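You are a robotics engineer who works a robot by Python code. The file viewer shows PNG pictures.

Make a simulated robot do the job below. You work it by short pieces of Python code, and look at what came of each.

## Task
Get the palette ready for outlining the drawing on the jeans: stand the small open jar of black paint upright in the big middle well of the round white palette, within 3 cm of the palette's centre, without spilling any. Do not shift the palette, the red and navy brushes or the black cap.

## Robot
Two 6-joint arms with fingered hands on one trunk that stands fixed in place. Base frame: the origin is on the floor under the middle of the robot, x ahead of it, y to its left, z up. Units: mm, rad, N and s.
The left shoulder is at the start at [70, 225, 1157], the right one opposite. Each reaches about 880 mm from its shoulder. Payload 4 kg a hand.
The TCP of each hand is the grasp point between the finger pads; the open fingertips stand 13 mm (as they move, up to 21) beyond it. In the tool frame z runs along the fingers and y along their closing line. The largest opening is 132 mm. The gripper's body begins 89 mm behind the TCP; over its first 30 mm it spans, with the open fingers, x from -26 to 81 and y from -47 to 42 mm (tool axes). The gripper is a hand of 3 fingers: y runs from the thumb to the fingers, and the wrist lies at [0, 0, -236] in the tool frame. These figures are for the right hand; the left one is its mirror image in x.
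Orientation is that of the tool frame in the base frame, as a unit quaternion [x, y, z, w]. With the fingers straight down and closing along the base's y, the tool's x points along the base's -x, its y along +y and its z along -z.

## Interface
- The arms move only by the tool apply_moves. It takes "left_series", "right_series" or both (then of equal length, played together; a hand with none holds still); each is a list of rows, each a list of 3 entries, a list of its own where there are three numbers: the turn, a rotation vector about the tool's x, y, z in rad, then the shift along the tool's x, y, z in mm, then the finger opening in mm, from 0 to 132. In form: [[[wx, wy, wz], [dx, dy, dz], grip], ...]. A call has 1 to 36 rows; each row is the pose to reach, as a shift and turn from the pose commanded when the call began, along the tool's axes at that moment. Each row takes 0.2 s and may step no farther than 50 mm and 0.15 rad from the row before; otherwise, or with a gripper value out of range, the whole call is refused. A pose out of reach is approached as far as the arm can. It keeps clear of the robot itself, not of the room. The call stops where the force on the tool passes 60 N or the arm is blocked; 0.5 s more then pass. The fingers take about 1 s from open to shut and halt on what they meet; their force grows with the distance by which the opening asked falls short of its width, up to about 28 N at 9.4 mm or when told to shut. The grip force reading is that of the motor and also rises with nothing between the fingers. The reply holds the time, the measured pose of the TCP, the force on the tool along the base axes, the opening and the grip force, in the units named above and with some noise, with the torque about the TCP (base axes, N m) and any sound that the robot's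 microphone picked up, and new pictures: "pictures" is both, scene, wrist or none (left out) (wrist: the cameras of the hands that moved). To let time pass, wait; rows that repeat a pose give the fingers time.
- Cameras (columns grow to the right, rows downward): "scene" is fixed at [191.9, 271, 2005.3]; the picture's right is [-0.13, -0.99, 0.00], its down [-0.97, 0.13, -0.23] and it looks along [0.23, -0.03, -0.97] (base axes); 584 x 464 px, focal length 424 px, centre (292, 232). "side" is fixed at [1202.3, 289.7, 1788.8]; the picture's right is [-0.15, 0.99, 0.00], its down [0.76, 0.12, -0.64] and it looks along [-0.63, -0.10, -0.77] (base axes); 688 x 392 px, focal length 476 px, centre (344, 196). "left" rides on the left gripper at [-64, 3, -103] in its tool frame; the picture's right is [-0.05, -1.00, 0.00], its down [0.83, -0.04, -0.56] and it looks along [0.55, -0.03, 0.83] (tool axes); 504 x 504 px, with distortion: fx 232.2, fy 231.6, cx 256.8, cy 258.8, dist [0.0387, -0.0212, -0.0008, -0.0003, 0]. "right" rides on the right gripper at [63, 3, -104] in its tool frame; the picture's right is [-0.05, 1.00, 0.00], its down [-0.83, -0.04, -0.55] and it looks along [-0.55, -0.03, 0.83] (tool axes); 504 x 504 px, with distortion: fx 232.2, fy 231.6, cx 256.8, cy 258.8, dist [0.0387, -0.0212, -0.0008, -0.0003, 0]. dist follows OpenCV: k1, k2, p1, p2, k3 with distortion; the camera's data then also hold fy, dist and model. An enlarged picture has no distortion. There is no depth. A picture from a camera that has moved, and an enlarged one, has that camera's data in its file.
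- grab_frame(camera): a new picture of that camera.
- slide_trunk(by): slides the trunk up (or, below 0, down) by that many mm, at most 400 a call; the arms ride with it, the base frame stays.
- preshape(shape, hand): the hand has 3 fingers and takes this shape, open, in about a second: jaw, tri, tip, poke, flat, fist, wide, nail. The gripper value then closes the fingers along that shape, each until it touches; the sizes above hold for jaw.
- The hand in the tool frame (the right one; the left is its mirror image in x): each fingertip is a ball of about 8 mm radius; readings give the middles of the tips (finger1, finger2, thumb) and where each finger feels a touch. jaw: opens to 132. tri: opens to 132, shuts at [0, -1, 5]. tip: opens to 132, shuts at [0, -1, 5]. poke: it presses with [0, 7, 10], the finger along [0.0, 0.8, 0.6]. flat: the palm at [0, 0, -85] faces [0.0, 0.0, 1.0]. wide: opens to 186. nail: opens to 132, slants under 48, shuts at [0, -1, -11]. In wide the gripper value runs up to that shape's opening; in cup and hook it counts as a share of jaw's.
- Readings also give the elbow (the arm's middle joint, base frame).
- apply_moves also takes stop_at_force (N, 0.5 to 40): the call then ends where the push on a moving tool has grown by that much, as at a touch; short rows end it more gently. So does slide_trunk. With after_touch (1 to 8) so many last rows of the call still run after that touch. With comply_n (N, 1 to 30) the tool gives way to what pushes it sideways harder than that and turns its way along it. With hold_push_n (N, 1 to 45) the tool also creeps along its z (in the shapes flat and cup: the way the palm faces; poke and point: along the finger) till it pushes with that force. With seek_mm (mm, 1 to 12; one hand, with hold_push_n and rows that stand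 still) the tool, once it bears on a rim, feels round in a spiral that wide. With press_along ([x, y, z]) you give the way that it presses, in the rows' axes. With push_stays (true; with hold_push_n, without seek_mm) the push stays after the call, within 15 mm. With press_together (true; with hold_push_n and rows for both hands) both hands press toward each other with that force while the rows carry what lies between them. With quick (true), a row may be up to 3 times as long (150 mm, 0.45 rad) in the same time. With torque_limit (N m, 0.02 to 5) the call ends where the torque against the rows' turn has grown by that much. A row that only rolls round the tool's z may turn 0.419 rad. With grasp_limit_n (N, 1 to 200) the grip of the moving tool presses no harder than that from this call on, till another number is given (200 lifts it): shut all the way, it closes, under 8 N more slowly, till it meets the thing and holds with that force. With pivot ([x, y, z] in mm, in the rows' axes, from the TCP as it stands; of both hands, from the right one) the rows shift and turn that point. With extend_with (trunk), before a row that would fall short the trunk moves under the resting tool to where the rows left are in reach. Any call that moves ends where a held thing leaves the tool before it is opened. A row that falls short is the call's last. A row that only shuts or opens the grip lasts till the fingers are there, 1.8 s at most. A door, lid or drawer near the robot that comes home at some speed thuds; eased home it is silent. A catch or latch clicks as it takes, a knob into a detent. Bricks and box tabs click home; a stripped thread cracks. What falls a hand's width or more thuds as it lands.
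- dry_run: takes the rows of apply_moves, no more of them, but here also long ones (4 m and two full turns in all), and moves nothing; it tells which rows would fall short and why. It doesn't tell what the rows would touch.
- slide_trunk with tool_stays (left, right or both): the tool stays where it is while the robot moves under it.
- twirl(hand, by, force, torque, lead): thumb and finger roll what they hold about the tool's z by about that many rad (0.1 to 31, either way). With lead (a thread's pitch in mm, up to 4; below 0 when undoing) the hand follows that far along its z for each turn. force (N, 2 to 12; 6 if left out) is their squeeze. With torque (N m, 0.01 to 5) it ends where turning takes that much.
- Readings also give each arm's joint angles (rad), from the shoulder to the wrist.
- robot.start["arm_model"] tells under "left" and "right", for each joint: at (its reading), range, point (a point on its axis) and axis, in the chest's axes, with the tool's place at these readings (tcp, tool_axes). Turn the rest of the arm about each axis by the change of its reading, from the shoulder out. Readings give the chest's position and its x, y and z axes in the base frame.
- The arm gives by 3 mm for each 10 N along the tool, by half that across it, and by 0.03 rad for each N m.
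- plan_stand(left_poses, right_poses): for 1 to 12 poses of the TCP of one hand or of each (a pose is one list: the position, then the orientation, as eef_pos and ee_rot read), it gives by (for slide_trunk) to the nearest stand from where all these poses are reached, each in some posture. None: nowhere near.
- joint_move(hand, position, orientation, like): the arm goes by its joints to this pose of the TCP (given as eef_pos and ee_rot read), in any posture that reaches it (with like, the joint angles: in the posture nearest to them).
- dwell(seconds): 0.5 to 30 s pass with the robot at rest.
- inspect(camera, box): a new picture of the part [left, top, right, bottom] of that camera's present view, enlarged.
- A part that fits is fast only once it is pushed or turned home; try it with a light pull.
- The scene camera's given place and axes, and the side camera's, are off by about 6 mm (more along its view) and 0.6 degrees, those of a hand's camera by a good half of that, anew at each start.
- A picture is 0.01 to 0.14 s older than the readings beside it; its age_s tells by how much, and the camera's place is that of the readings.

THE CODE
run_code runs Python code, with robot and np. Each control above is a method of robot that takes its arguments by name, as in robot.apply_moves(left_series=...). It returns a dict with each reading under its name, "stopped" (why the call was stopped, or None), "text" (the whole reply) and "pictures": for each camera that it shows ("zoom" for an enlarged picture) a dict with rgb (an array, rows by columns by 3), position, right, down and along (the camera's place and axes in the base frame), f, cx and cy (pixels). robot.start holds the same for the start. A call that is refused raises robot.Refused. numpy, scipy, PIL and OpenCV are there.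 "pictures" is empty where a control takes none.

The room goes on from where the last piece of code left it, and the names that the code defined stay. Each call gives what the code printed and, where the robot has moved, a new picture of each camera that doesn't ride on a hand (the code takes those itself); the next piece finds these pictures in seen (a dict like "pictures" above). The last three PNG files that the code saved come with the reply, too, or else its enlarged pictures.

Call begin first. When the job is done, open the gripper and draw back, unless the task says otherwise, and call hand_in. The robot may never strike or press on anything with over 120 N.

Request:
begin()

```text
The code runs in /workdir/runs/start0.
clock: 0.0
left_eef_pos: [426.2, 451.0, 939.3]
left_ee_rot: [0.003, 1.0, 0.006, -0.021]
left_wrist_force: [0.6, -0.2, -0.2]
left_torque: [0.01, 0.01, -0.01]
left_width: 131.7
left_grip_force: 0.1
left_shape: jaw
left_fingertips: [[-11.9, 74.9, 5.4], [11.8, 74.1, 5.0], [0.3, -74.5, 4.2]]
left_joint angles: [3.0, 1.25, 0.0, 1.943, 1.817, 1.349, -1.211]
left_elbow: [117.2, 529.8, 1251.2]
right_eef_pos: [626.0, -422.0, 938.7]
right_ee_rot: [-0.006, 1.0, 0.004, 0.002]
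right_wrist_force: [0.9, -0.6, 0.0]
right_torque: [-0.01, -0.02, -0.02]
right_width: 132.1
right_grip_force: 0.1
right_shape: jaw
right_fingertips: [[12.4, 73.6, 4.7], [-12.3, 74.0, 4.5], [0.0, -75.0, 3.5]]
right_joint angles: [2.241, 0.428, 0.0, 1.152, -0.286, -1.042, -1.784]
right_elbow: [320.3, -359.6, 1315.8]
trunk travel left (down, up): [-690.0, 150.0]
chest position: [22.6, -0.0, 1157.2]
chest axes: [[0.9998, 0.0, -0.0191], [0.0, 1.0, 0.0], [0.0191, 0.0, 0.9998]]
at 0 s; pictures: scene, side
```

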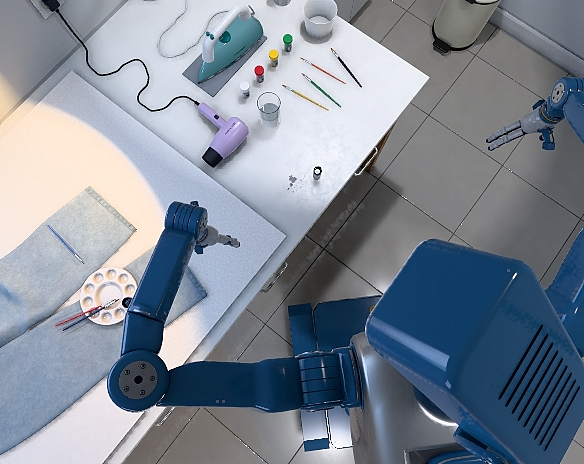

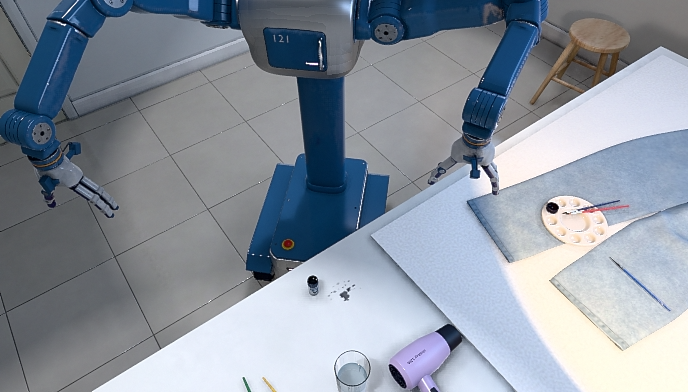

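```python
from PIL import Image
import json
def save(p,n): Image.fromarray(p['rgb']).save(n)
print(robot.start.keys())
print(robot.start['arm_model'])
z1=robot.inspect(camera='side',box=[530,180,640,260])['pictures']['zoom']
z2=robot.inspect(camera='side',box=[290,260,370,315])['pictures']['zoom']
z3=robot.inspect(camera='scene',box=[50,255,150,335])['pictures']['zoom']
save(z1,'a.png');save(z2,'b.png');save(z3,'c.png')
for z in (z1,z2,z3): print({k:(v if k!='rgb' else v.shape) for k,v in z.items()})
```

```text
dict_keys(['stopped', 'text', 'clock', 'left_eef_pos', 'left_ee_rot', 'left_wrist_force', 'left_torque', 'left_width', 'left_grip_force', 'left_shape', 'left_fingertips', 'left_joint angles', 'left_elbow', 'right_eef_pos', 'right_ee_rot', 'right_wrist_force', 'right_torque', 'right_width', 'right_grip_force', 'right_shape', 'right_fingertips', 'right_joint angles', 'right_elbow', 'trunk travel left (down, up)', 'chest position', 'chest axes', 'pictures', 'arm_model'])
{'left': {'at': [3.00057, 1.24983, 0.0, 1.94238, 1.81724, 1.34931, -1.21126], 'range': [[-1.15192, 2.96706], [-0.40143, 2.56563], [0.0, 0.0], [0.03491, 2.51327], [-2.86234, 2.86234], [-2.00713, 2.00713], [-3.00197, 3.00197]], 'point': [[47.9, 155.0, 1.4], [47.9, 225.0, 1.4], [51.6, 316.8, 31.7], [90.0, 531.0, 98.8], [194.4, 522.6, 83.1], [391.1, 448.2, 34.1], [390.9, 448.9, -20.9]], 'axis': [[0.0, -1.0, 0.0], [-0.9926, 0.0, 0.1217], [0.0, 0.0, 0.0], [-0.1154, 0.3156, -0.9419], [-0.9109, 0.3445, 0.2271], [0.3561, 0.9344, 0.0105], [0.0035, -0.0125, 0.9999]], 'slides': [False, False, False, False, False, False, False], 'tcp': [390.2, 451.1, -202.2], 'tool_axes': [[-1.0, 0.0044, 0.0035], [0.0044, 0.9999, 0.0125], [-0.0035, 0.0125, -0.9999]]}, 'right': {'at': [2.24048, 0.42743, 0.0, 1.15209, -0.28606, -1.04214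, -1.78338], 'range': [[-1.15192, 2.96706], [-0.40143, 2.56563], [0.0, 0.0], [0.03491, 2.51327], [-2.86234, 2.86234], [-2.00713, 2.00713], [-3.00197, 3.00197]], 'point': [[47.9, -155.0, 1.3], [47.9, -225.0, 1.3], [115.9, -265.2, 57.3], [293.6, -358.8, 164.7], [393.1, -387.2, 142.2], [580.1, -423.6, 40.7], [582.3, -423.2, -14.2]], 'axis': [[0.0, -1.0, 0.0], [0.6355, 0.0, -0.7721], [0.0, 0.0, 0.0], [0.3201, 0.91, 0.2635], [0.8663, -0.1685, -0.4703], [-0.1988, -0.9799, -0.0152], [0.0412, 0.0071, -0.9991]], 'slides': [False, False, False, False, False, False, False], 'tcp': [589.8, -421.9, -195.4], 'tool_axes': [[-0.9991, -0.0119, -0.0413], [-0.0122, 0.9999, 0.0066], [0.0412, 0.0071, -0.9991]]}}
{'position': array([1202.3,  289.7, 1788.8]), 'right': array([-0.1524,  0.9883,  0.    ]), 'down': array([ 0.7581,  0.1169, -0.6415]), 'along': array([-0.634 , -0.0978, -0.7671]), 'f': 2332.8, 'cx': -836.9, 'cy': 78.4, 'age_s': 0.097, 'rgb': (392, 688, 3)}
{'position': array([1202.3,  289.7, 1788.8]), 'right': array([-0.1524,  0.9883,  0.    ]), 'down': array([ 0.7581,  0.1169, -0.6415]), 'along': array([-0.634 , -0.0978, -0.7671]), 'f': 3393.1, 'cx': 443.8, 'cy': -456.1, 'age_s': 0.097, 'rgb': (392, 688, 3)}
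{'position': array([ 191.9,  271. , 2005.3]), 'right': array([-0.1307, -0.9914,  0.    ]), 'down': array([-0.9651,  0.1272, -0.229 ]), 'along': array([ 0.2271, -0.0299, -0.9734]), 'f': 2459.9, 'cx': 1405.6, 'cy': -133.4, 'age_s': 0.073, 'rgb': (464, 584, 3)}
at 0 s; pictures: a.png, b.png, c.png
```

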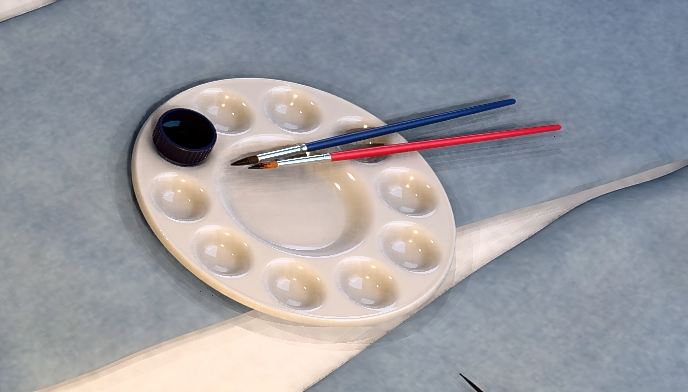

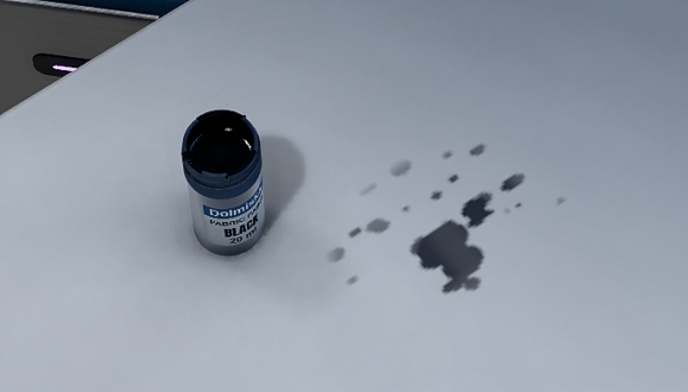

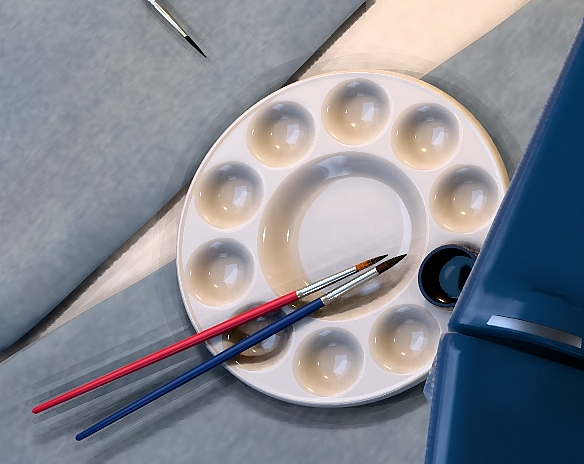

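```python
z4=robot.inspect(camera='scene',box=[280,145,350,200])['pictures']['zoom']
save(z4,'a.png')
def ray(p,u,v):
    if p.get('dist') is not None:
        import cv2
        K=np.array([[p['f'],0,p['cx']],[0,p.get('fy',p['f']),p['cy']],[0,0,1.]])
        x,y=cv2.undistortPoints(np.array([[[u,v]]],float),K,np.array(p['dist'],float))[0,0]
    else:
        x=(u-p['cx'])/p['f'];y=(v-p['cy'])/p['f']
    d=np.array(p['along'])+x*np.array(p['right'])+y*np.array(p['down'])
    return np.array(p['position'],float),d/np.linalg.norm(d)
def tri(*rays):
    A=np.zeros((3,3));b=np.zeros(3)
    for o,d in rays:
        M=np.eye(3)-np.outer(d,d);A+=M;b+=M@o
    X=np.linalg.solve(A,b)
    return X,[round(float(np.linalg.norm(np.cross(X-o,d))),1) for o,d in rays]
def onz(p,u,v,z):
    o,d=ray(p,u,v);return o+d*(z-o[2])/d[2]
np.set_printoptions(precision=2,suppress=True,linewidth=150)
print('red end',tri(ray(z1,560,127),ray(z3,34,411)))
print('navy end',tri(ray(z1,514,101),ray(z3,77,437)))
print('navy tip',tri(ray(z1,231,164),ray(z3,406,255)))
print('red tip',tri(ray(z1,248,168),ray(z3,387,255)))
print('pal',tri(ray(z1,295,198),ray(z3,345,236)))
print('cap',tri(ray(z1,186,129),ray(z3,449,277)))
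print({k:(v if k!='rgb' else v.shape) for k,v in z4.items()})
```

```text
red end (array([294.42, 924.94, 790.05]), [0.0, 0.0])
navy end (array([279.34, 903.96, 790.51]), [0.2, 0.2])
navy tip (array([346.06, 744.73, 787.4 ]), [0.4, 0.4])
red tip (array([347.28, 753.79, 787.22]), [0.6, 0.6])
pal (array([360.14, 777.32, 781.73]), [0.4, 0.4])
cap (array([331.63, 720.71, 795.46]), [0.9, 0.9])
{'position': array([ 191.9,  271. , 2005.3]), 'right': array([-0.13, -0.99,  0.  ]), 'down': array([-0.97,  0.13, -0.23]), 'along': array([ 0.23, -0.03, -0.97]), 'f': 3538.3, 'cx': 100.1, 'cy': 728.4, 'age_s': 0.073, 'rgb': (464, 584, 3)}
at 0 s; pictures: a.png
```

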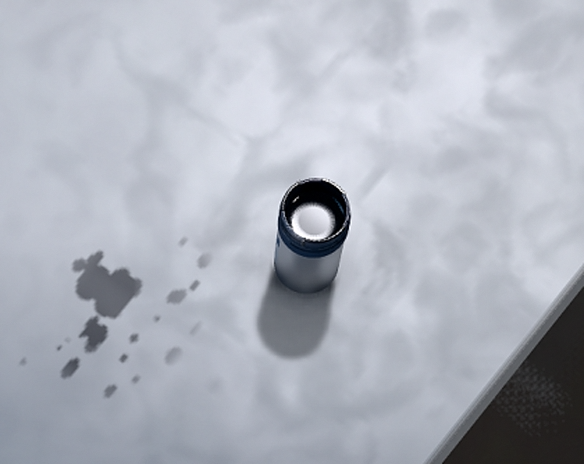

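```python
print('jar top',tri(ray(z2,220,142),ray(z4,315,211)))
print('jar bot',tri(ray(z2,229,226),ray(z4,306,261)))
print('stain',tri(ray(z2,449,252),ray(z4,110,289)))
print('stain2',tri(ray(z2,478,209),ray(z4,94,333)))
print('stain3',tri(ray(z2,513,182),ray(z4,70,367)))
S=robot.start['pictures']
sc,sd=S['scene'],S['side']
print('board corner',tri(ray(sc,286,236),ray(sd,372,236)))
print('jeans corner',tri(ray(sc,207,295),ray(sd,467,200)))
print('glass top',tri(ray(sc,269,102),ray(sd,352,367)))
print('dryer',tri(ray(sc,211,158),ray(sd,451,335)))
for uv in [(429,77),(286,236),(200,345),(117,464)]: print(uv,onz(sc,*uv,765))
Image.fromarray(sc['rgb']).resize((1168,928),Image.LANCZOS).save('a.png')
Image.fromarray(sd['rgb']).resize((1376,784),Image.LANCZOS).save('b.png')
w=robot.grab_frame(camera='left')['pictures']['left']; save(w,'c.png')
print({k:(v if k!='rgb' else v.shape) for k,v in w.items()})
```

```text
jar top (array([652.98, 131.04, 802.67]), [0.9, 0.9])
jar bot (array([654.35, 131.34, 748.43]), [0.5, 0.5])
stain (array([652.77, 206.63, 748.72]), [0.1, 0.1])
stain2 (array([635.8 , 214.5 , 750.07]), [0.3, 0.3])
stain3 (array([623.68, 225.03, 750.13]), [0.4, 0.4])
board corner (array([473.47, 252.17, 755.84]), [0.0, 0.0])
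jeans corner (array([326.18, 499.11, 774.32]), [1.2, 1.2])
glass top (array([863.44, 252.53, 860.88]), [0.7, 0.7])
dryer (array([737.2 , 451.78, 795.27]), [2.8, 2.8])
(429, 77) [ 941.35 -281.95  765.  ]
(286, 236) [471.41 252.34 765.  ]
(200, 345) [189.87 533.66 765.  ]
(117, 464) [-86.85 777.62 765.  ]
{'position': array([ 495.3,  453.1, 1039.7]), 'right': array([ 0.05, -1.  , -0.01]), 'down': array([-0.81, -0.05,  0.59]), 'along': array([-0.59, -0.02, -0.81]), 'f': 232.2, 'cx': 256.8, 'cy': 258.8, 'fy': 231.6, 'dist': array([ 0.04, -0.02, -0.  , -0.  ,  0.  ]), 'model': 'radial', 'age_s': 0.029, 'rgb': (504, 504, 3)}
at 0 s; pictures: a.png, b.png, c.png
```

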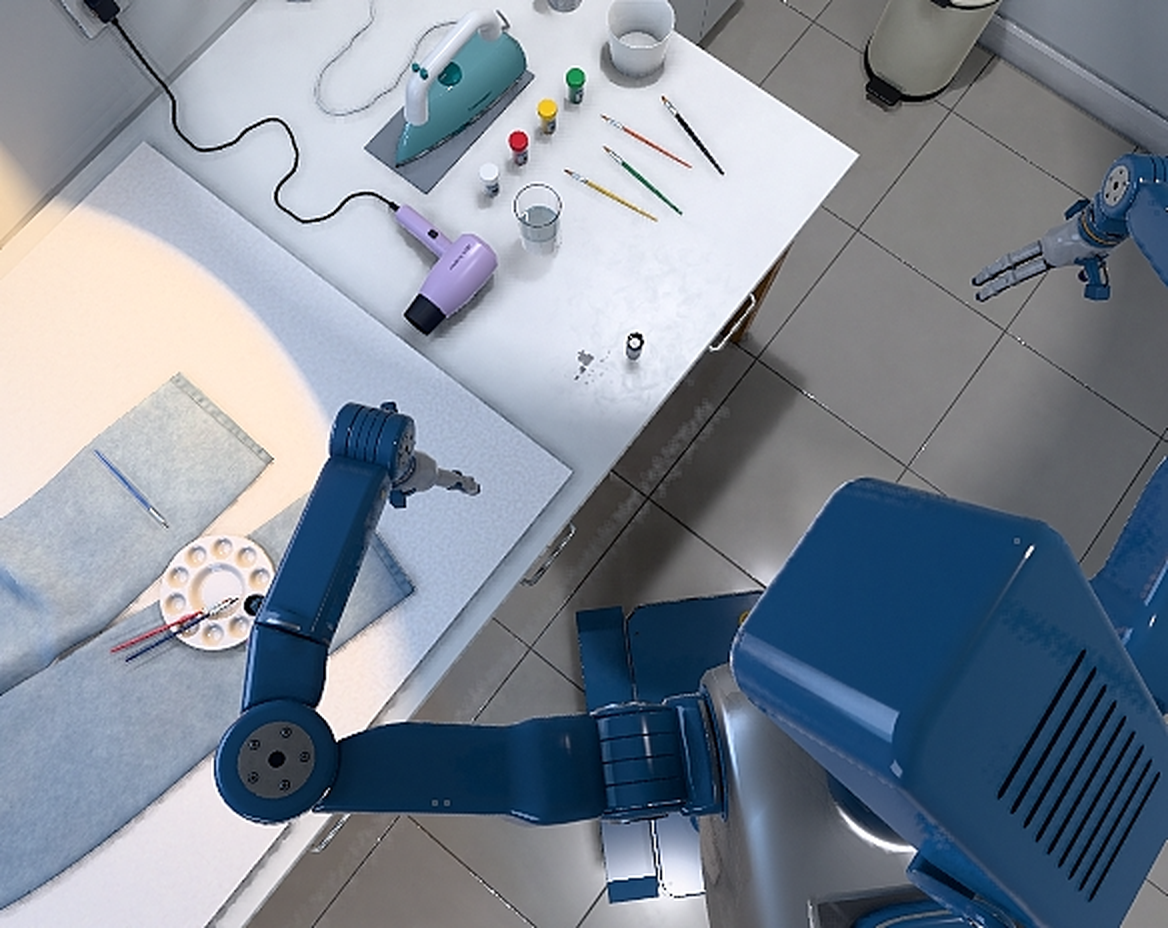

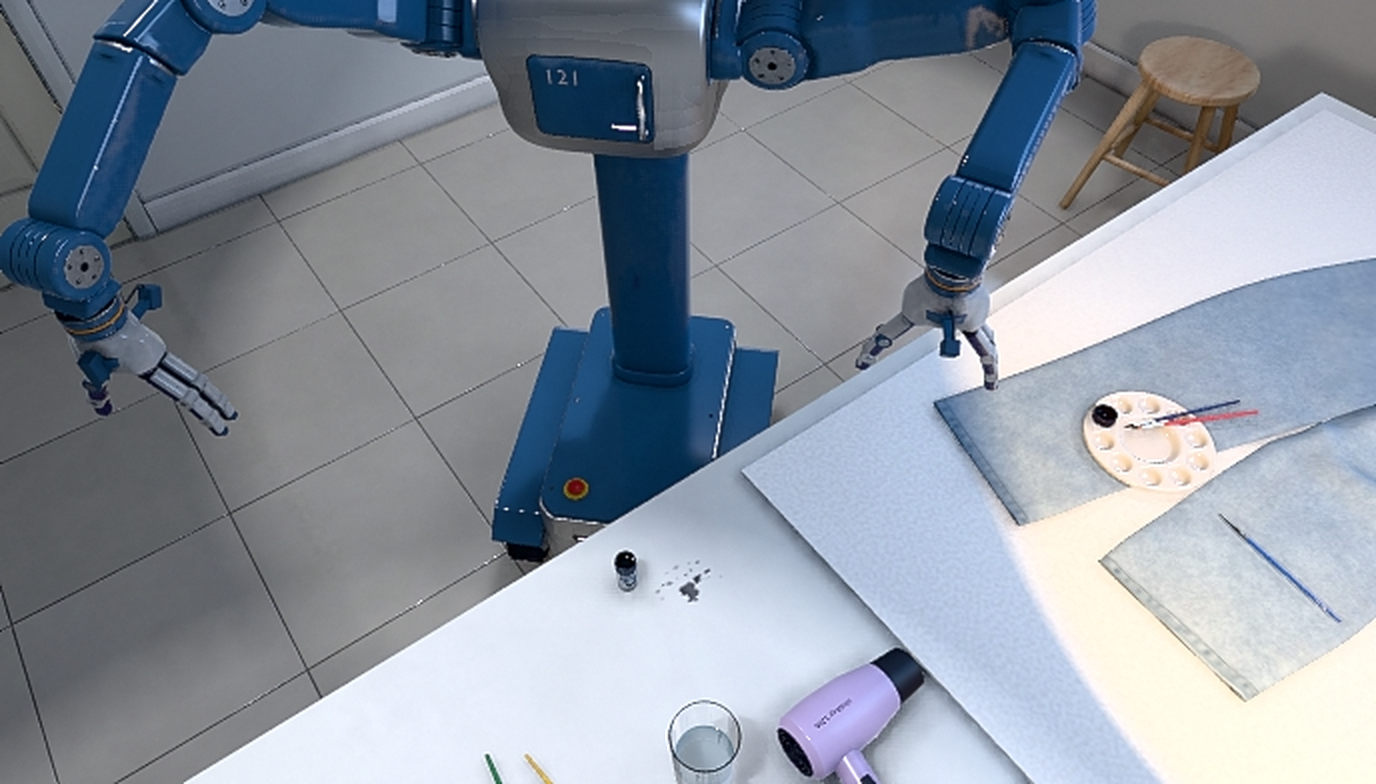

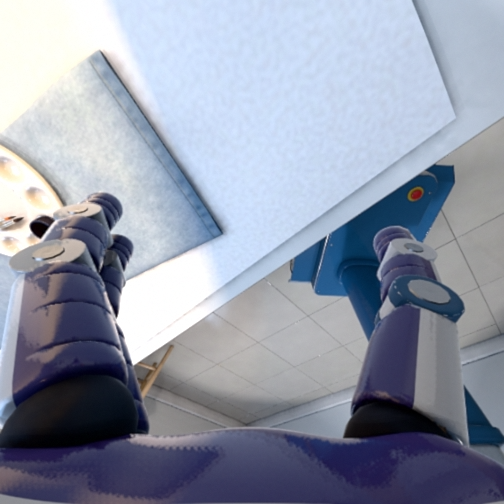

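```python
from scipy.spatial.transform import Rotation as Rot, Slerp
last=robot.start
def cur(h='left'):
    return np.array(last[h+'_eef_pos'],float),Rot.from_quat(last[h+'_ee_rot'])
def down(yaw):
    return Rot.from_euler('z',yaw,degrees=True)*Rot.from_quat([0,1,0,0])
def row(p0,R0,p,R,g):
    return [list(map(float,(R0.inv()*R).as_rotvec())),list(map(float,R0.inv().apply(np.array(p,float)-p0))),float(g)]
p0,R0=cur()
for yaw in (-90,-45,0,45,90,135,180):
    print('yaw',yaw)
    for nm,p in (('jar',[653,131,790]),('pal',[365,777,810])):
        r=robot.dry_run(left_series=[row(p0,R0,[p[0],p[1],930],down(yaw),100),row(p0,R0,p,down(yaw),100)])
        print('  ',nm,r['text'])
```

```text
yaw -90
   jar left hand would fall short: row 1, 2 (row 1: joint 4 at its end (1 is at the shoulder); short by 206.0 mm and 0.82 rad; another posture of the arm reaches the last pose; with extend_with the robot looks for a place from which the rows are in reach)
left fingertips at the last pose, as now bent (base frame): [[728.0, 120.0, 789.0], [728.0, 144.0, 789.0], [579.0, 132.0, 788.0]]
   pal left hand would fall short: row 1, 2 (row 1: joint 1 at its end (1 is at the shoulder); short by 288.0 mm and 1.344 rad; another posture of the arm reaches the last pose; with extend_with the robot looks for a place from which the rows are in reach)
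left fingertips at the last pose, as now bent (base frame): [[438.0, 765.0, 806.0], [438.0, 789.0, 806.0], [289.0, 777.0, 805.0]]
yaw -45
   jar left hand would fall short: row 1, 2 (row 1: joint 4 at its end (1 is at the shoulder); short by 208.0 mm and 0.401 rad; another posture of the arm reaches the last pose; with extend_with the robot looks for a place from which the rows are in reach)
left fingertips at the last pose, as now bent (base frame): [[714.0, 176.0, 789.0], [697.0, 193.0, 788.0], [601.0, 79.0, 788.0]]
   pal left hand would fall short: row 1, 2 (row 1: joint 1 at its end (1 is at the shoulder); short by 285.0 mm and 0.663 rad; another posture of the arm reaches the last pose; with extend_with the robot looks for a place from which the rows are in reach)
left fingertips at the last pose, as now bent (base frame): [[425.0, 821.0, 805.0], [408.0, 838.0, 805.0], [311.0, 724.0, 805.0]]
yaw 0
   jar left hand would fall short: row 1, 2 (row 1: joint 4 at its end (1 is at the shoulder); short by 209.0 mm and 0.017 rad; another posture of the arm reaches the last pose; with extend_with the robot looks for a place from which the rows are in reach)
left fingertips at the last pose, as now bent (base frame): [[665.0, 206.0, 788.0], [641.0, 206.0, 788.0], [654.0, 57.0, 789.0]]
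   pal left hand would fall short: row 1, 2 (row 1: joint 1 at its end (1 is at the shoulder); short by 285.0 mm and 0.052 rad; another posture of the arm reaches the last pose; with extend_with the robot looks for a place from which the rows are in reach)
left fingertips at the last pose, as now bent (base frame): [[376.0, 851.0, 805.0], [352.0, 851.0, 805.0], [364.0, 702.0, 806.0]]
yaw 45
   jar left hand would fall short: row 1, 2 (row 1: joint 4 at its end (1 is at the shoulder); short by 210.0 mm and 0.419 rad; another posture of the arm reaches the last pose; with extend_with the robot looks for a place from which the rows are in reach)
left fingertips at the last pose, as now bent (base frame): [[610.0, 193.0, 787.0], [593.0, 176.0, 787.0], [707.0, 79.0, 789.0]]
   pal left hand would fall short: row 1, 2 (row 1: joint 1 at its end (1 is at the shoulder); short by 285.0 mm and 0.681 rad; another posture of the arm reaches the last pose; with extend_with the robot looks for a place from which the rows are in reach)
left fingertips at the last pose, as now bent (base frame): [[320.0, 838.0, 804.0], [303.0, 821.0, 804.0], [417.0, 724.0, 806.0]]
yaw 90
   jar left hand would fall short: row 1, 2 (row 1: joint 4 at its end (1 is at the shoulder); short by 209.0 mm and 0.838 rad; another posture of the arm reaches the last pose; with extend_with the robot looks for a place from which the rows are in reach)
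left fingertips at the last pose, as now bent (base frame): [[580.0, 144.0, 787.0], [580.0, 120.0, 787.0], [729.0, 132.0, 790.0]]
   pal left hand would fall short: row 1, 2 (row 1: joint 1 at its end (1 is at the shoulder); short by 288.0 mm and 1.361 rad; another posture of the arm reaches the last pose; with extend_with the robot looks for a place from which the rows are in reach)
left fingertips at the last pose, as now bent (base frame): [[290.0, 789.0, 804.0], [290.0, 765.0, 804.0], [439.0, 777.0, 807.0]]
yaw 135
   jar left hand would fall short: row 1, 2 (row 1: joint 4 at its end (1 is at the shoulder); short by 212.0 mm and 1.274 rad; another posture of the arm reaches the last pose; with extend_with the robot looks for a place from which the rows are in reach)
left fingertips at the last pose, as now bent (base frame): [[593.0, 88.0, 787.0], [610.0, 71.0, 787.0], [706.0, 185.0, 789.0]]
   pal left hand would fall short: row 1, 2 (row 1: joint 1 at its end (1 is at the shoulder); short by 284.0 mm and 2.025 rad; another posture of the arm reaches the last pose; with extend_with the robot looks for a place from which the rows are in reach)
left fingertips at the last pose, as now bent (base frame): [[303.0, 733.0, 804.0], [320.0, 716.0, 804.0], [417.0, 830.0, 806.0]]
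yaw 180
   jar left hand would fall short: row 1, 2 (row 1: joint 4, 6 at its end (1 is at the shoulder); short by 204.0 mm and 1.641 rad; another posture of the arm reaches the last pose; with extend_with the robot looks for a place from which the rows are in reach)
left fingertips at the last pose, as now bent (base frame): [[642.0, 58.0, 788.0], [666.0, 58.0, 788.0], [653.0, 207.0, 789.0]]
   pal left hand would fall short: row 1, 2 (row 1: joint 1 at its end (1 is at the shoulder); short by 285.0 mm and 2.67 rad; another posture of the arm reaches the last pose; with extend_with the robot looks for a place from which the rows are in reach)
left fingertips at the last pose, as now bent (base frame): [[352.0, 703.0, 805.0], [376.0, 703.0, 805.0], [364.0, 852.0, 806.0]]
at 0 s; pictures: scene, side
```

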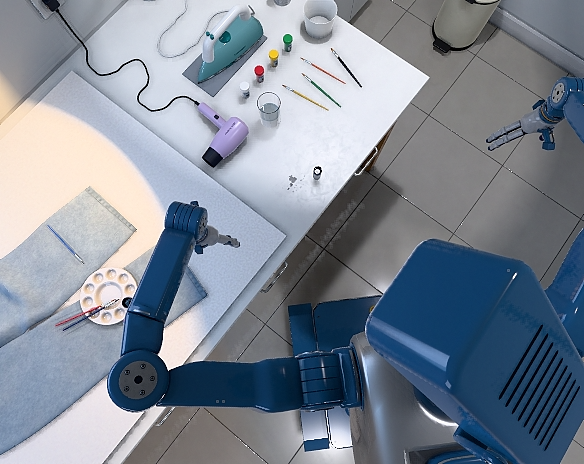

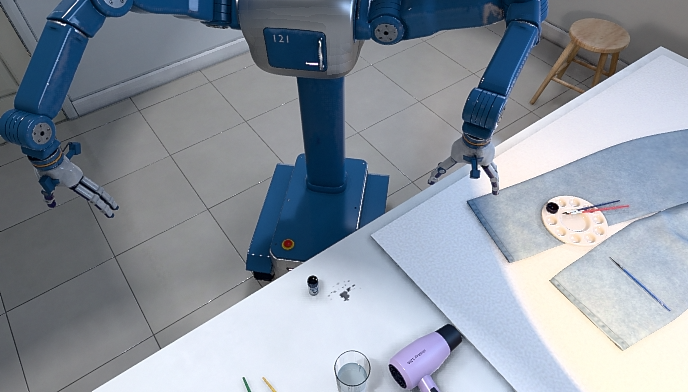

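```python
from scipy.optimize import least_squares
M=robot.start['arm_model']['left']
at=np.array(M['at']);rng=np.array(M['range']);PT=np.array(M['point']);AX=np.array(M['axis'])
idx=[0,1,3,4,5,6]
CP=np.array(robot.start['chest position']);CA=np.array(robot.start['chest axes']).T
TA=np.array(M['tool_axes']).T
def fk(q,dz=0,full=False):
    R=np.eye(3);t=np.zeros(3);pts=[]
    for i in idx:
        pts.append(R@PT[i]+t)
        Ri=Rot.from_rotvec(AX[i]/np.linalg.norm(AX[i])*(q[i]-at[i])).as_matrix()
        ti=PT[i]-Ri@PT[i]
        t=R@ti+t;R=R@Ri
    p=CA@(R@np.array(M['tcp'])+t)+CP+[0,0,dz]
    Rm=Rot.from_matrix(CA@R@TA)
    if full: return p,Rm,[CA@x+CP+[0,0,dz] for x in pts]
    return p,Rm
print(fk(at)[0],fk(at)[1].as_quat())
def ik(p,R,q0,dz=0):
    def f(x):
        q=np.zeros(7);q[idx]=x
        pp,RR=fk(q,dz)
        return np.r_[pp-p,300*(RR*R.inv()).as_rotvec()]
    x0=np.clip(np.array(q0)[idx],rng[idx,0]+1e-3,rng[idx,1]-1e-3)
    s=least_squares(f,x0,bounds=(rng[idx,0],rng[idx,1]),max_nfev=60)
    q=np.zeros(7);q[idx]=s.x
    return q,np.linalg.norm(s.fun)
rs=np.random.default_rng(0)
def allik(p,R,dz=0,n=14):
    out=[]
    for k in range(n):
        q0=rs.uniform(rng[:,0],rng[:,1]+1e-9)
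        q,e=ik(np.array(p,float),R,q0,dz)
        if e<1 and not any(np.abs(q-o).max()<0.05 for o in out): out.append(q)
    return out
for dz in (0,140):
  for nm,p in (('jar',[653,131,790]),('mid',[510,450,880]),('pal',[365,777,810])):
    print(dz,nm)
    for q in allik(p,down(0),dz): print('   ',q,fk(q,dz,True)[2][2])
```

```text
[408.86 451.1  947.59] [ 0.    1.    0.01 -0.01]
0 jar
    [ 1.79 -0.17  0.    0.88  0.05 -0.91  1.71] [ 387.07  169.65 1197.95]
0 mid
    [ 2.38  0.69  0.    1.57  2.45  0.81 -1.57] [ 263.42  430.3  1317.48]
    [ 2.38  0.69  0.    1.57 -0.69 -0.81  1.57] [ 263.42  430.28 1317.5 ]
0 pal
    [ 1.71  1.11  0.    0.49 -0.14 -1.15  0.52] [ 217.49  513.46 1148.47]
140 jar
140 mid
    [ 1.97  0.59  0.    1.41 -0.44 -0.54  1.4 ] [ 328.41  405.21 1374.56]
    [ 1.97  0.59  0.    1.41  2.7   0.54 -1.74] [ 328.4   405.22 1374.55]
140 pal
at 0 s; pictures: none, as the robot has not moved
```

```python
def show(r):
    global last
    last=r
    print('t',r['clock'],'stopped',r['stopped'],'pos',r['left_eef_pos'],'rot',r['left_ee_rot'],'F',r['left_wrist_force'],'w',r['left_width'],'gf',r['left_grip_force'])
    print('  q',r['left_joint angles'],'trunk',r['trunk travel left (down, up)'])
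r=robot.slide_trunk(by=100);show(r)
q,e=ik(np.array([500,470,1010.]),down(15),[2.38,0.69,0,1.57,-0.69,-0.81,1.57],100);print(q,e)
try:
    r=robot.joint_move(hand='left',position=[500,470,1010],orientation=list(down(15).as_quat()),like=list(q));show(r);print(r['text'])
except robot.Refused as ex: print('refused',ex)
```

```text
t 1.8 stopped None pos [428.4, 450.2, 1039.3] rot [0.004, 1.0, 0.009, -0.022] F [0.6, 0.2, 0.8] w 131.7 gf 0.2
  q [2.997, 1.237, 0.0, 1.946, 1.822, 1.344, -1.21] trunk [-790.0, 50.0]
[ 2.49  0.77  0.    1.57 -0.77 -0.91  1.83] 6.729314125410864e-13
t 6.1 stopped None pos [500.2, 468.9, 1010.1] rot [-0.13, 0.992, -0.003, -0.002] F [0.6, 0.2, 0.4] w 131.7 gf 0.0
  q [2.599, 0.866, 0.0, 1.663, -0.906, -0.955, 1.915] trunk [-790.0, 50.0]
clock: 6.1
left_eef_pos: [500.2, 468.9, 1010.1]
left_ee_rot: [-0.13, 0.992, -0.003, -0.002]
left_wrist_force: [0.6, 0.2, 0.4]
left_torque: [0.0, 0.02, -0.04]
left_width: 131.7
left_grip_force: 0.0
left_shape: jaw
left_fingertips: [[-11.9, 74.9, 5.4], [11.8, 74.1, 5.0], [0.3, -74.5, 4.2]]
left_joint angles: [2.599, 0.866, 0.0, 1.663, -0.906, -0.955, 1.915]
left_elbow: [205.3, 470.0, 1419.0]
right_eef_pos: [625.2, -420.9, 1037.6]
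right_ee_rot: [-0.006, 1.0, 0.003, 0.001]
right_wrist_force: [-0.8, -0.4, 0.7]
right_torque: [0.02, 0.0, 0.03]
right_width: 132.1
right_grip_force: 0.1
right_shape: jaw
right_fingertips: [[12.4, 73.6, 4.7], [-12.3, 74.0, 4.5], [0.0, -75.0, 3.5]]
right_joint angles: [2.248, 0.429, 0.0, 1.166, -0.295, -1.038, -1.778]
right_elbow: [317.1, -358.8, 1414.5]
trunk travel left (down, up): [-790.0, 50.0]
chest position: [24.4, -1.0, 1257.7]
chest axes: [[0.9998, 0.0, -0.0191], [0.0, 1.0, -0.0001], [0.0191, 0.0001, 0.9998]]
at 6 s; pictures: scene, side
```

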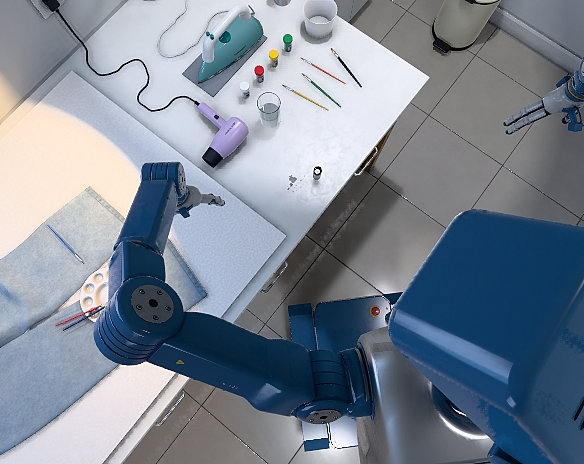

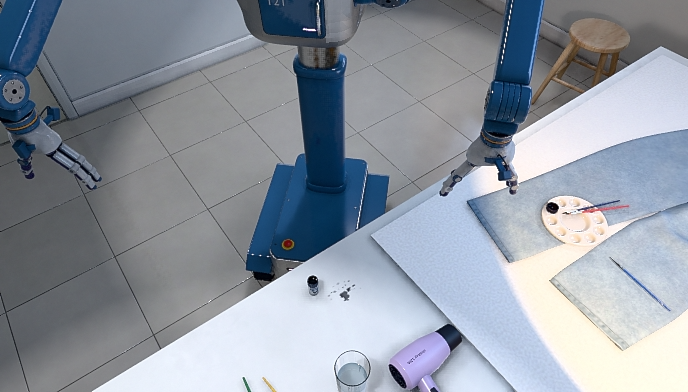

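```python
print(fk(np.array(last['left_joint angles']),100)[0],fk(np.array(last['left_joint angles']),100)[1].as_quat())
r=robot.slide_trunk(by=-100);show(r)
p0,R0=cur()
def dry(pts,g=100):
    p0,R0=cur()
    r=robot.dry_run(left_series=[row(p0,R0,p,down(y),g) for p,y in pts]);print(r['text'].split('\nleft fingertips')[0])
dry([([420,790,890],15),([372,782,890],15),([372,782,805],15)])
dry([([680,135,890],15),([653,131,890],15),([653,131,780],15)])
dry([([653,131,880],15),([653,131,780],15),([653,131,880],15),([540,470,880],15),([372,782,880],15),([372,782,805],15)])
```

```text
[ 480.77  469.7  1020.51] [-0.13  0.99 -0.    0.01]
t 7.9 stopped None pos [500.9, 469.4, 911.4] rot [-0.131, 0.991, -0.003, -0.002] F [-0.3, 0.5, 0.6] w 131.7 gf 0.0
  q [2.588, 0.855, 0.0, 1.655, -0.892, -0.949, 1.906] trunk [-690.0, 150.0]
left hand would fall short: row 1 (row 1: the arm is stretched; short by 30.0 mm and 0.0 rad; another posture of the arm reaches the last pose; with extend_with the robot looks for a place from which the rows are in reach)
every row is in reach
every row is in reach
at 8 s; pictures: scene, side
```

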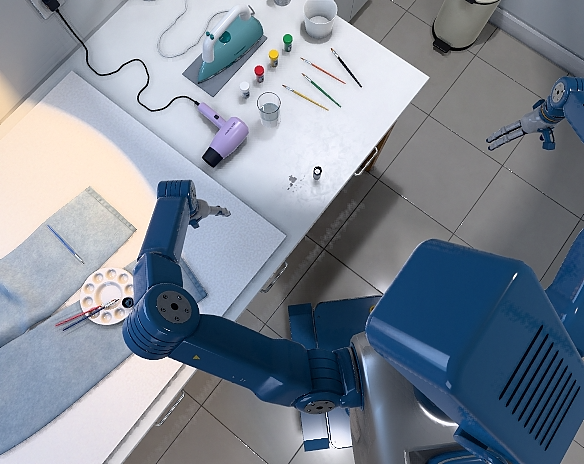

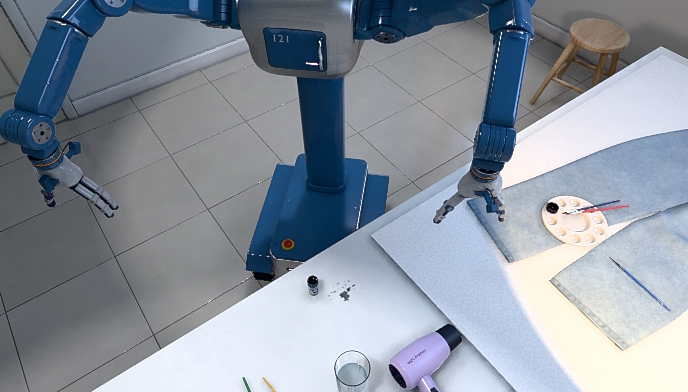

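```python
cmd=None
def go(p,R=None,g=None,v=150.,pictures=None,tail=1,**kw):
    """smooth straight move to p,R; v = peak speed mm/s"""
    global cmd,grip
    p0,R0=cmd if cmd is not None else cur()
    p=np.array(p,float); R=R0 if R is None else R
    g=grip if g is None else g
    d=np.linalg.norm(p-p0);a=(R0.inv()*R).magnitude()
    n=int(np.ceil(max(d*1.57/(v*0.2),a*1.57/0.1,2)))
    assert n+tail<=36,n
    sl=Slerp([0,1],Rot.concatenate([R0,R]))
    rows=[]
    for k in range(1,n+1):
        s=0.5-0.5*np.cos(np.pi*k/n)
        rows.append(row(p0,R0,p0+s*(p-p0),sl(min(s,1.0)),g))
    rows+= [rows[-1]]*tail
    if pictures: kw['pictures']=pictures
    r=robot.apply_moves(left_series=rows,**kw);show(r);grip=g
    cmd=(p,R) if r['stopped'] is None and np.linalg.norm(np.array(r['left_eef_pos'])-p)<4 else None
    if cmd is None: print('!! off',r['text'][-400:])
    return r
grip=132
r=robot.slide_trunk(by=-60,tool_stays='left');show(r)
dry([([390,770,880],15),([372,782,880],15),([372,782,805],15)])
dry([([653,131,880],15),([653,131,780],15),([653,131,880],15),([540,470,880],15),([372,782,880],15),([372,782,805],15)])
r=go([385,775,880],down(15))
w1=robot.grab_frame(camera='left')['pictures']['left'];save(w1,'a.png')
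```

```text
t 9.4 stopped None pos [500.9, 469.6, 911.4] rot [-0.131, 0.991, -0.002, -0.002] F [-0.7, 0.4, 0.7] w 131.7 gf 0.0
  q [2.714, 0.838, 0.0, 1.639, -0.857, -1.084, 1.887] trunk [-630.0, 210.0]
every row is in reach
every row is in reach
t 14.1 stopped None pos [382.8, 774.7, 879.2] rot [-0.131, 0.991, -0.002, -0.004] F [1.0, -0.5, -0.2] w 131.7 gf 0.0
  q [2.4, 1.197, 0.0, 0.66, -0.764, -1.363, 0.979] trunk [-630.0, 210.0]
at 14 s; pictures: scene, side, a.png
```

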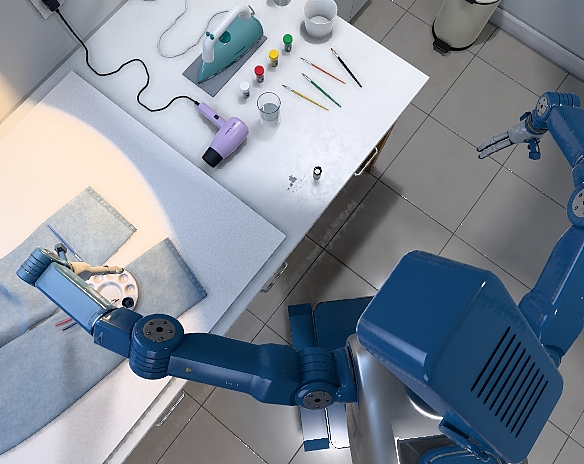

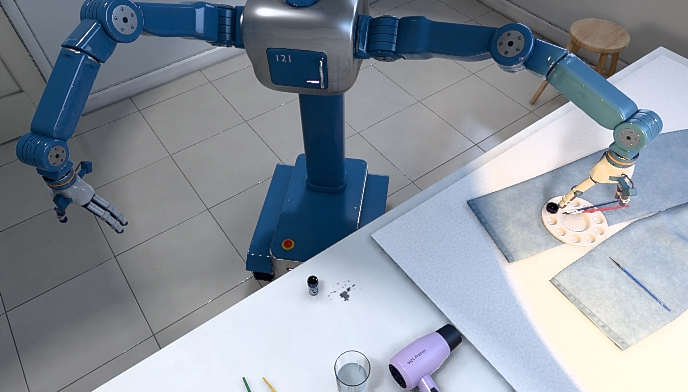

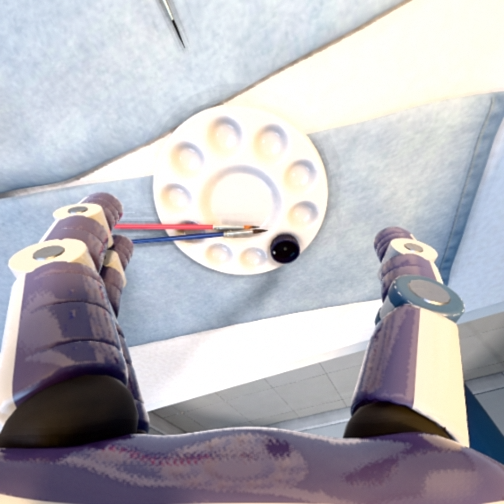

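```python
def zoomat(cam,X,half,base=None):
    b=robot.grab_frame(camera=cam)['pictures'][cam]
    u,v=proj(b,X)
    H,W=b['rgb'].shape[:2]
    box=[int(max(0,u-half)),int(max(0,v-half)),int(min(W,u+half)),int(min(H,v+half))]
    return robot.inspect(camera=cam,box=box)['pictures']['zoom']
def proj(p,X):
    d=np.array(X,float)-p['position']
    Mx=np.array([p['right'],p['down'],p['along']]).T
    c=np.linalg.solve(Mx,d)
    x,y=c[0]/c[2],c[1]/c[2]
    if p.get('dist') is not None:
        k1,k2,p1,p2,k3=p['dist'];r2=x*x+y*y;s=1+k1*r2+k2*r2*r2
        x,y=x*s+2*p1*x*y+p2*(r2+2*x*x),y*s+p1*(r2+2*y*y)+2*p2*x*y
    return np.array([p['cx']+p['f']*x,p['cy']+p.get('fy',p['f'])*y])
PC=np.array([360,777,782.])
A1=zoomat('left',PC,100)
go([310,790,870],down(15))
A2=zoomat('left',PC,115)
go([400,730,860],down(15))
A3=zoomat('left',PC,110)
for a,n in ((A1,'a'),(A2,'b'),(A3,'c')):
    save(a,n+'.png');print(a['rgb'].shape,a['f'],a['position'],proj(a,PC),proj(a,[346.06,744.73,787.4]),proj(a,[347.28,753.79,787.22]))
```

```text
t 15.7 stopped None pos [311.3, 793.0, 869.1] rot [-0.13, 0.991, -0.013, -0.014] F [-0.3, -0.2, 0.8] w 131.7 gf 0.2
  q [2.985, 1.487, 0.0, 0.742, -1.384, -1.552, 1.005] trunk [-630.0, 210.0]
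t 17.6 stopped None pos [400.2, 731.1, 860.0] rot [-0.13, 0.991, -0.001, -0.004] F [-0.2, -0.5, 0.1] w 131.7 gf 0.0
  q [2.677, 1.297, 0.0, 0.974, -1.075, -1.326, 1.239] trunk [-630.0, 210.0]
(504, 504, 3) 589.3 [445.7 795.4 981.9] [252.25 250.01] [323.08 312.96] [301.52 303.55]
(504, 504, 3) 513.6 [375.9 817.4 971.4] [254.53 253.17] [325.31 329.13] [303.57 317.37]
(504, 504, 3) 536.1 [461.4 751.5 963.1] [250.91 250.59] [325.16 310.84] [302.95 301.96]
at 18 s; pictures: scene, side, a.png, b.png, c.png
```

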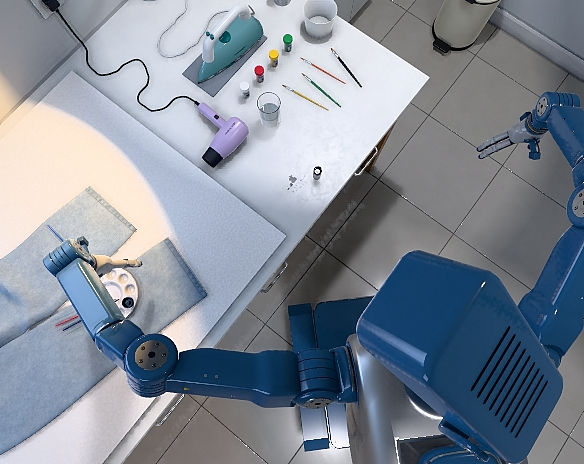

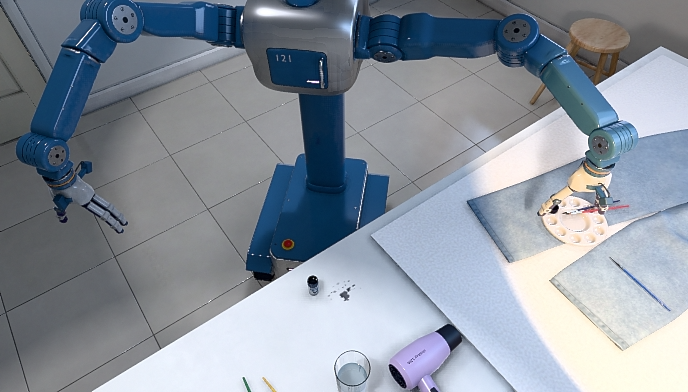

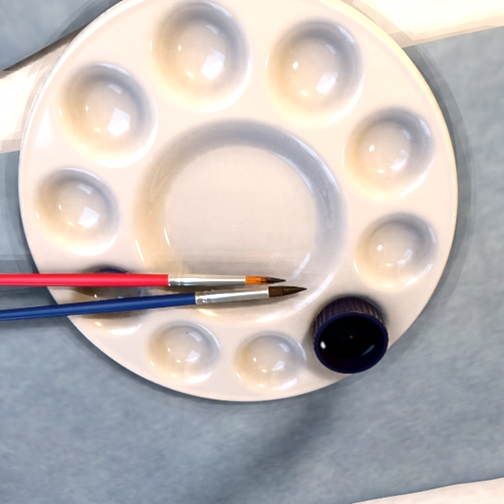

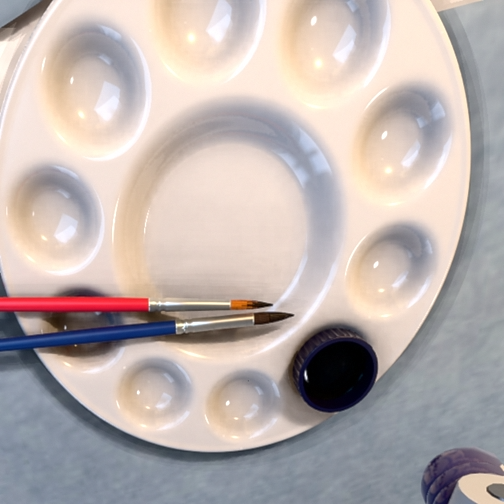

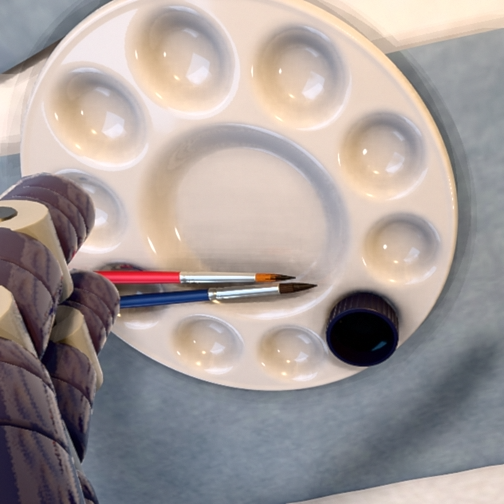

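```python
nt=tri(ray(A1,307,289),ray(A2,295,315),ray(A3,317,285));print('navy tip',nt)
rt=tri(ray(A1,288,281),ray(A2,273,305),ray(A3,296,278));print('red tip',rt)
rf=tri(ray(A1,168,281),ray(A2,149,304),ray(A3,180,277));print('red ferrule',rf)
nf=tri(ray(A1,195,299),ray(A2,176,327),ray(A3,208,295));print('navy ferrule',nf)
print('cap',tri(ray(A1,351,343),ray(A2,337,374),ray(A3,362,337)))
def fitc(views,z0):
    def f(x):
        out=[]
        for p,pts in views:
            for u,v in pts:
                X=onz(p,u,v,x[2]);out.append(np.hypot(X[0]-x[0],X[1]-x[1])-x[3])
        return out
    s=least_squares(f,[365,780,z0,40]);return s.x,np.abs(s.fun).max()
print('outer',fitc([(A1,[(19,180),(458,190),(250,401),(60,300),(400,342),(400,50),(60,62)]),(A2,[(471,150),(215,452),(440,275),(60,378),(436,12),(2,150)]),(A3,[(458,210),(275,390),(22,150),(385,45),(60,40),(420,322)])],780))
print('well rim',fitc([(A1,[(135,220),(346,220),(238,118),(240,320)]),(A2,[(114,235),(344,215),(235,96),(220,358)]),(A3,[(140,205),(348,225),(235,122),(255,314)])],780))
print('well floor',fitc([(A1,[(167,215),(314,215),(240,147)]),(A2,[(146,230),(307,215),(232,141)]),(A3,[(178,205),(322,220),(242,151)])],770))
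```

```text
navy tip (array([343.91, 749.96, 766.6 ]), [0.5, 0.3, 0.2])
red tip (array([344.56, 758.97, 766.21]), [1.1, 0.7, 0.4])
red ferrule (array([331.06, 804.63, 768.19]), [0.5, 0.2, 0.4])
navy ferrule (array([326.46, 792.44, 768.8 ]), [0.5, 0.2, 0.3])
cap (array([329.67, 726.03, 774.49]), [0.7, 0.8, 0.2])
outer (array([357.55, 781.96, 760.89,  84.52]), np.float64(3.2201958154498413))
well rim (array([358.4 , 782.75, 762.46,  41.2 ]), np.float64(1.0505951537025524))
well floor (array([358.4 , 782.67, 756.15,  29.58]), np.float64(0.9873564580333465))
at 18 s; pictures: none, as the robot has not moved
```

```python
go([520,470,900],down(15),v=250)
go([680,140,870],down(15),v=200)
J=np.array([653,131,770.])
B1=zoomat('left',J,55)
go([625,150,860],down(15))
B2=zoomat('left',J,60)
go([690,95,850],down(15))
B3=zoomat('left',J,60)
for a,n in ((B1,'a'),(B2,'b'),(B3,'c')):
    save(a,n+'.png');print(a['rgb'].shape,a['f'],a['position'])
```

```text
t 20.6 stopped None pos [519.7, 470.9, 899.2] rot [-0.129, 0.992, 0.002, 0.001] F [1.1, -0.7, 0.4] w 131.7 gf 0.0
  q [2.62, 0.768, 0.0, 1.573, -0.775, -1.028, 1.833] trunk [-630.0, 210.0]
t 23.9 stopped None pos [678.4, 141.1, 866.5] rot [-0.131, 0.991, 0.004, -0.002] F [-0.2, 1.1, 0.6] w 131.7 gf 0.1
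  q [2.084, -0.166, 0.0, 0.967, 0.08, -1.101, 1.943] trunk [-630.0, 210.0]
!! off ps: [[12.4, 73.6, 4.7], [-12.3, 74.0, 4.5], [0.0, -75.0, 3.5]]
right_joint angles: [2.232, 0.424, 0.0, 1.147, -0.284, -1.04, -1.782]
right_elbow: [319.8, -360.5, 1260.0]
left joints allow a turn about the tool's z of: [4.887, -1.047]
trunk travel left (down, up): [-630.0, 210.0]
chest position: [21.6, -0.0, 1099.6]
chest axes: [[0.9998, 0.0001, -0.0193], [-0.0001, 1.0, 0.0], [0.0193, 0.0, 0.9998]]
t 25.0 stopped None pos [626.8, 148.5, 858.8] rot [-0.129, 0.992, 0.0, 0.002] F [0.3, -0.1, 0.0] w 131.7 gf 0.1
  q [2.258, -0.182, 0.0, 1.342, 0.145, -0.888, 1.881] trunk [-630.0, 210.0]
t 26.6 stopped None pos [690.5, 94.6, 852.9] rot [-0.131, 0.991, 0.0, 0.0] F [0.3, 0.1, 0.8] w 131.7 gf 0.0
  q [1.976, -0.232, 0.0, 0.787, 0.096, -1.162, 2.011] trunk [-630.0, 210.0]
(504, 504, 3) 1066.5 [739.  160.4 969.9]
(504, 504, 3) 979.9 [686.3 168.6 962.2]
(504, 504, 3) 977.8 [750.6 113.2 956. ]
at 27 s; pictures: scene, side, a.png, b.png, c.png
```

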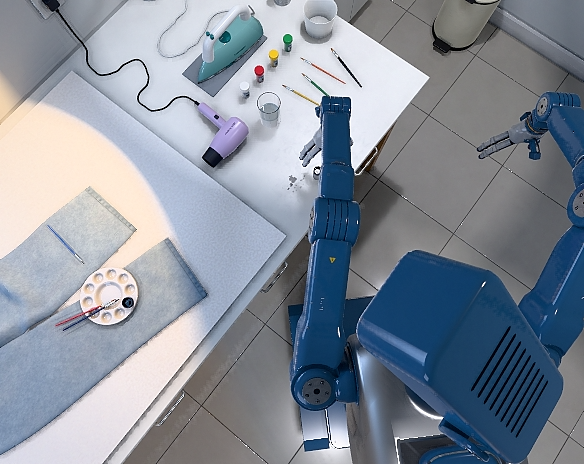

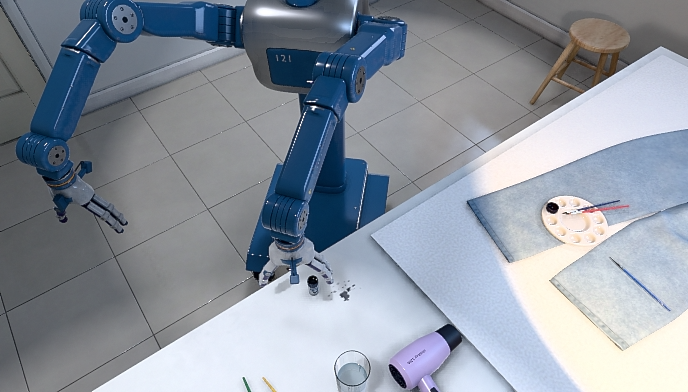

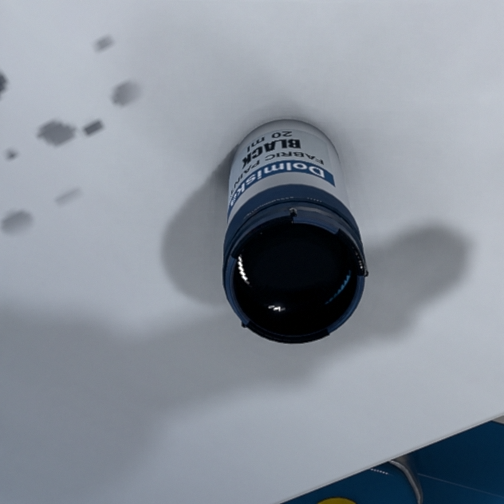

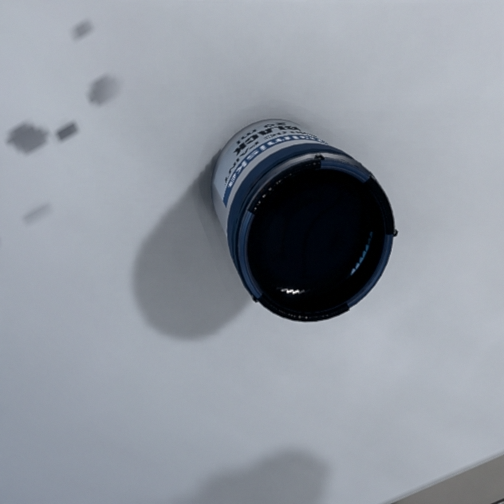

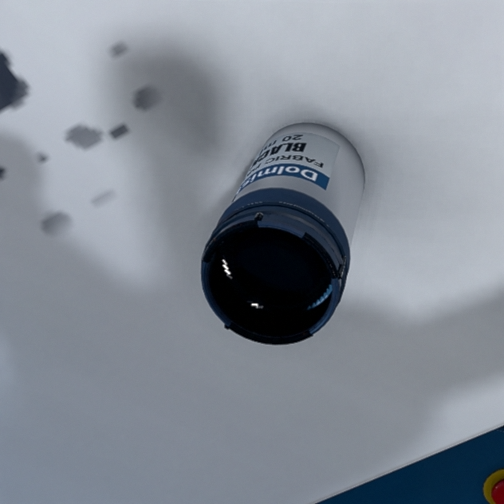

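```python
print('spot',tri(ray(B1,93,127),ray(B2,66,131),ray(B3,119,131)))
print('spot2',tri(ray(B1,104,44),ray(B2,82,30),ray(B3,118,50)))
print('spot3',tri(ray(B1,56,132),ray(B2,27,137),ray(B3,83,137)))
print('rim c',tri(ray(B1,294,281),ray(B2,318,244),ray(B3,270,284)))
print('lug',tri(ray(B1,245,324),ray(B2,255,299),ray(B3,227,325)))
print('lug2',tri(ray(B1,294,212),ray(B2,319,158),ray(B3,259,216)))
print('rim',fitc([(B1,[(226,281),(363,281),(294,343),(294,219)]),(B2,[(243,245),(393,240),(308,321),(325,166)]),(B3,[(203,283),(339,287),(275,344),(265,224)])],790))
for zt in (735,740,745):
    print(zt,[onz(B1,285,119,zt),onz(B2,268,119,zt),onz(B3,312,122,zt)])
```

```text
spot (array([657.1 , 169.77, 737.61]), [0.4, 0.9, 1.0])
spot2 (array([675.3 , 171.73, 738.41]), [0.4, 0.8, 0.9])
spot3 (array([653.72, 177.14, 738.62]), [0.4, 0.9, 1.1])
rim c (array([660.79, 125.66, 793.72]), [0.8, 0.7, 1.0])
lug (array([649.25, 131.68, 792.95]), [0.4, 0.8, 0.9])
lug2 (array([672.59, 130.19, 792.01]), [0.4, 0.7, 0.9])
rim (array([660.35, 125.46, 793.66,  12.39]), np.float64(0.9657553245991846))
735 [array([670.95, 130.18, 735.  ]), array([672.39, 131.03, 735.  ]), array([671.24, 127.92, 735.  ])]
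740 [array([672.4 , 130.82, 740.  ]), array([672.7 , 131.86, 740.  ]), array([673.03, 127.59, 740.  ])]
745 [array([673.85, 131.46, 745.  ]), array([673.  , 132.69, 745.  ]), array([674.83, 127.26, 745.  ])]
at 27 s; pictures: none, as the robot has not moved
```

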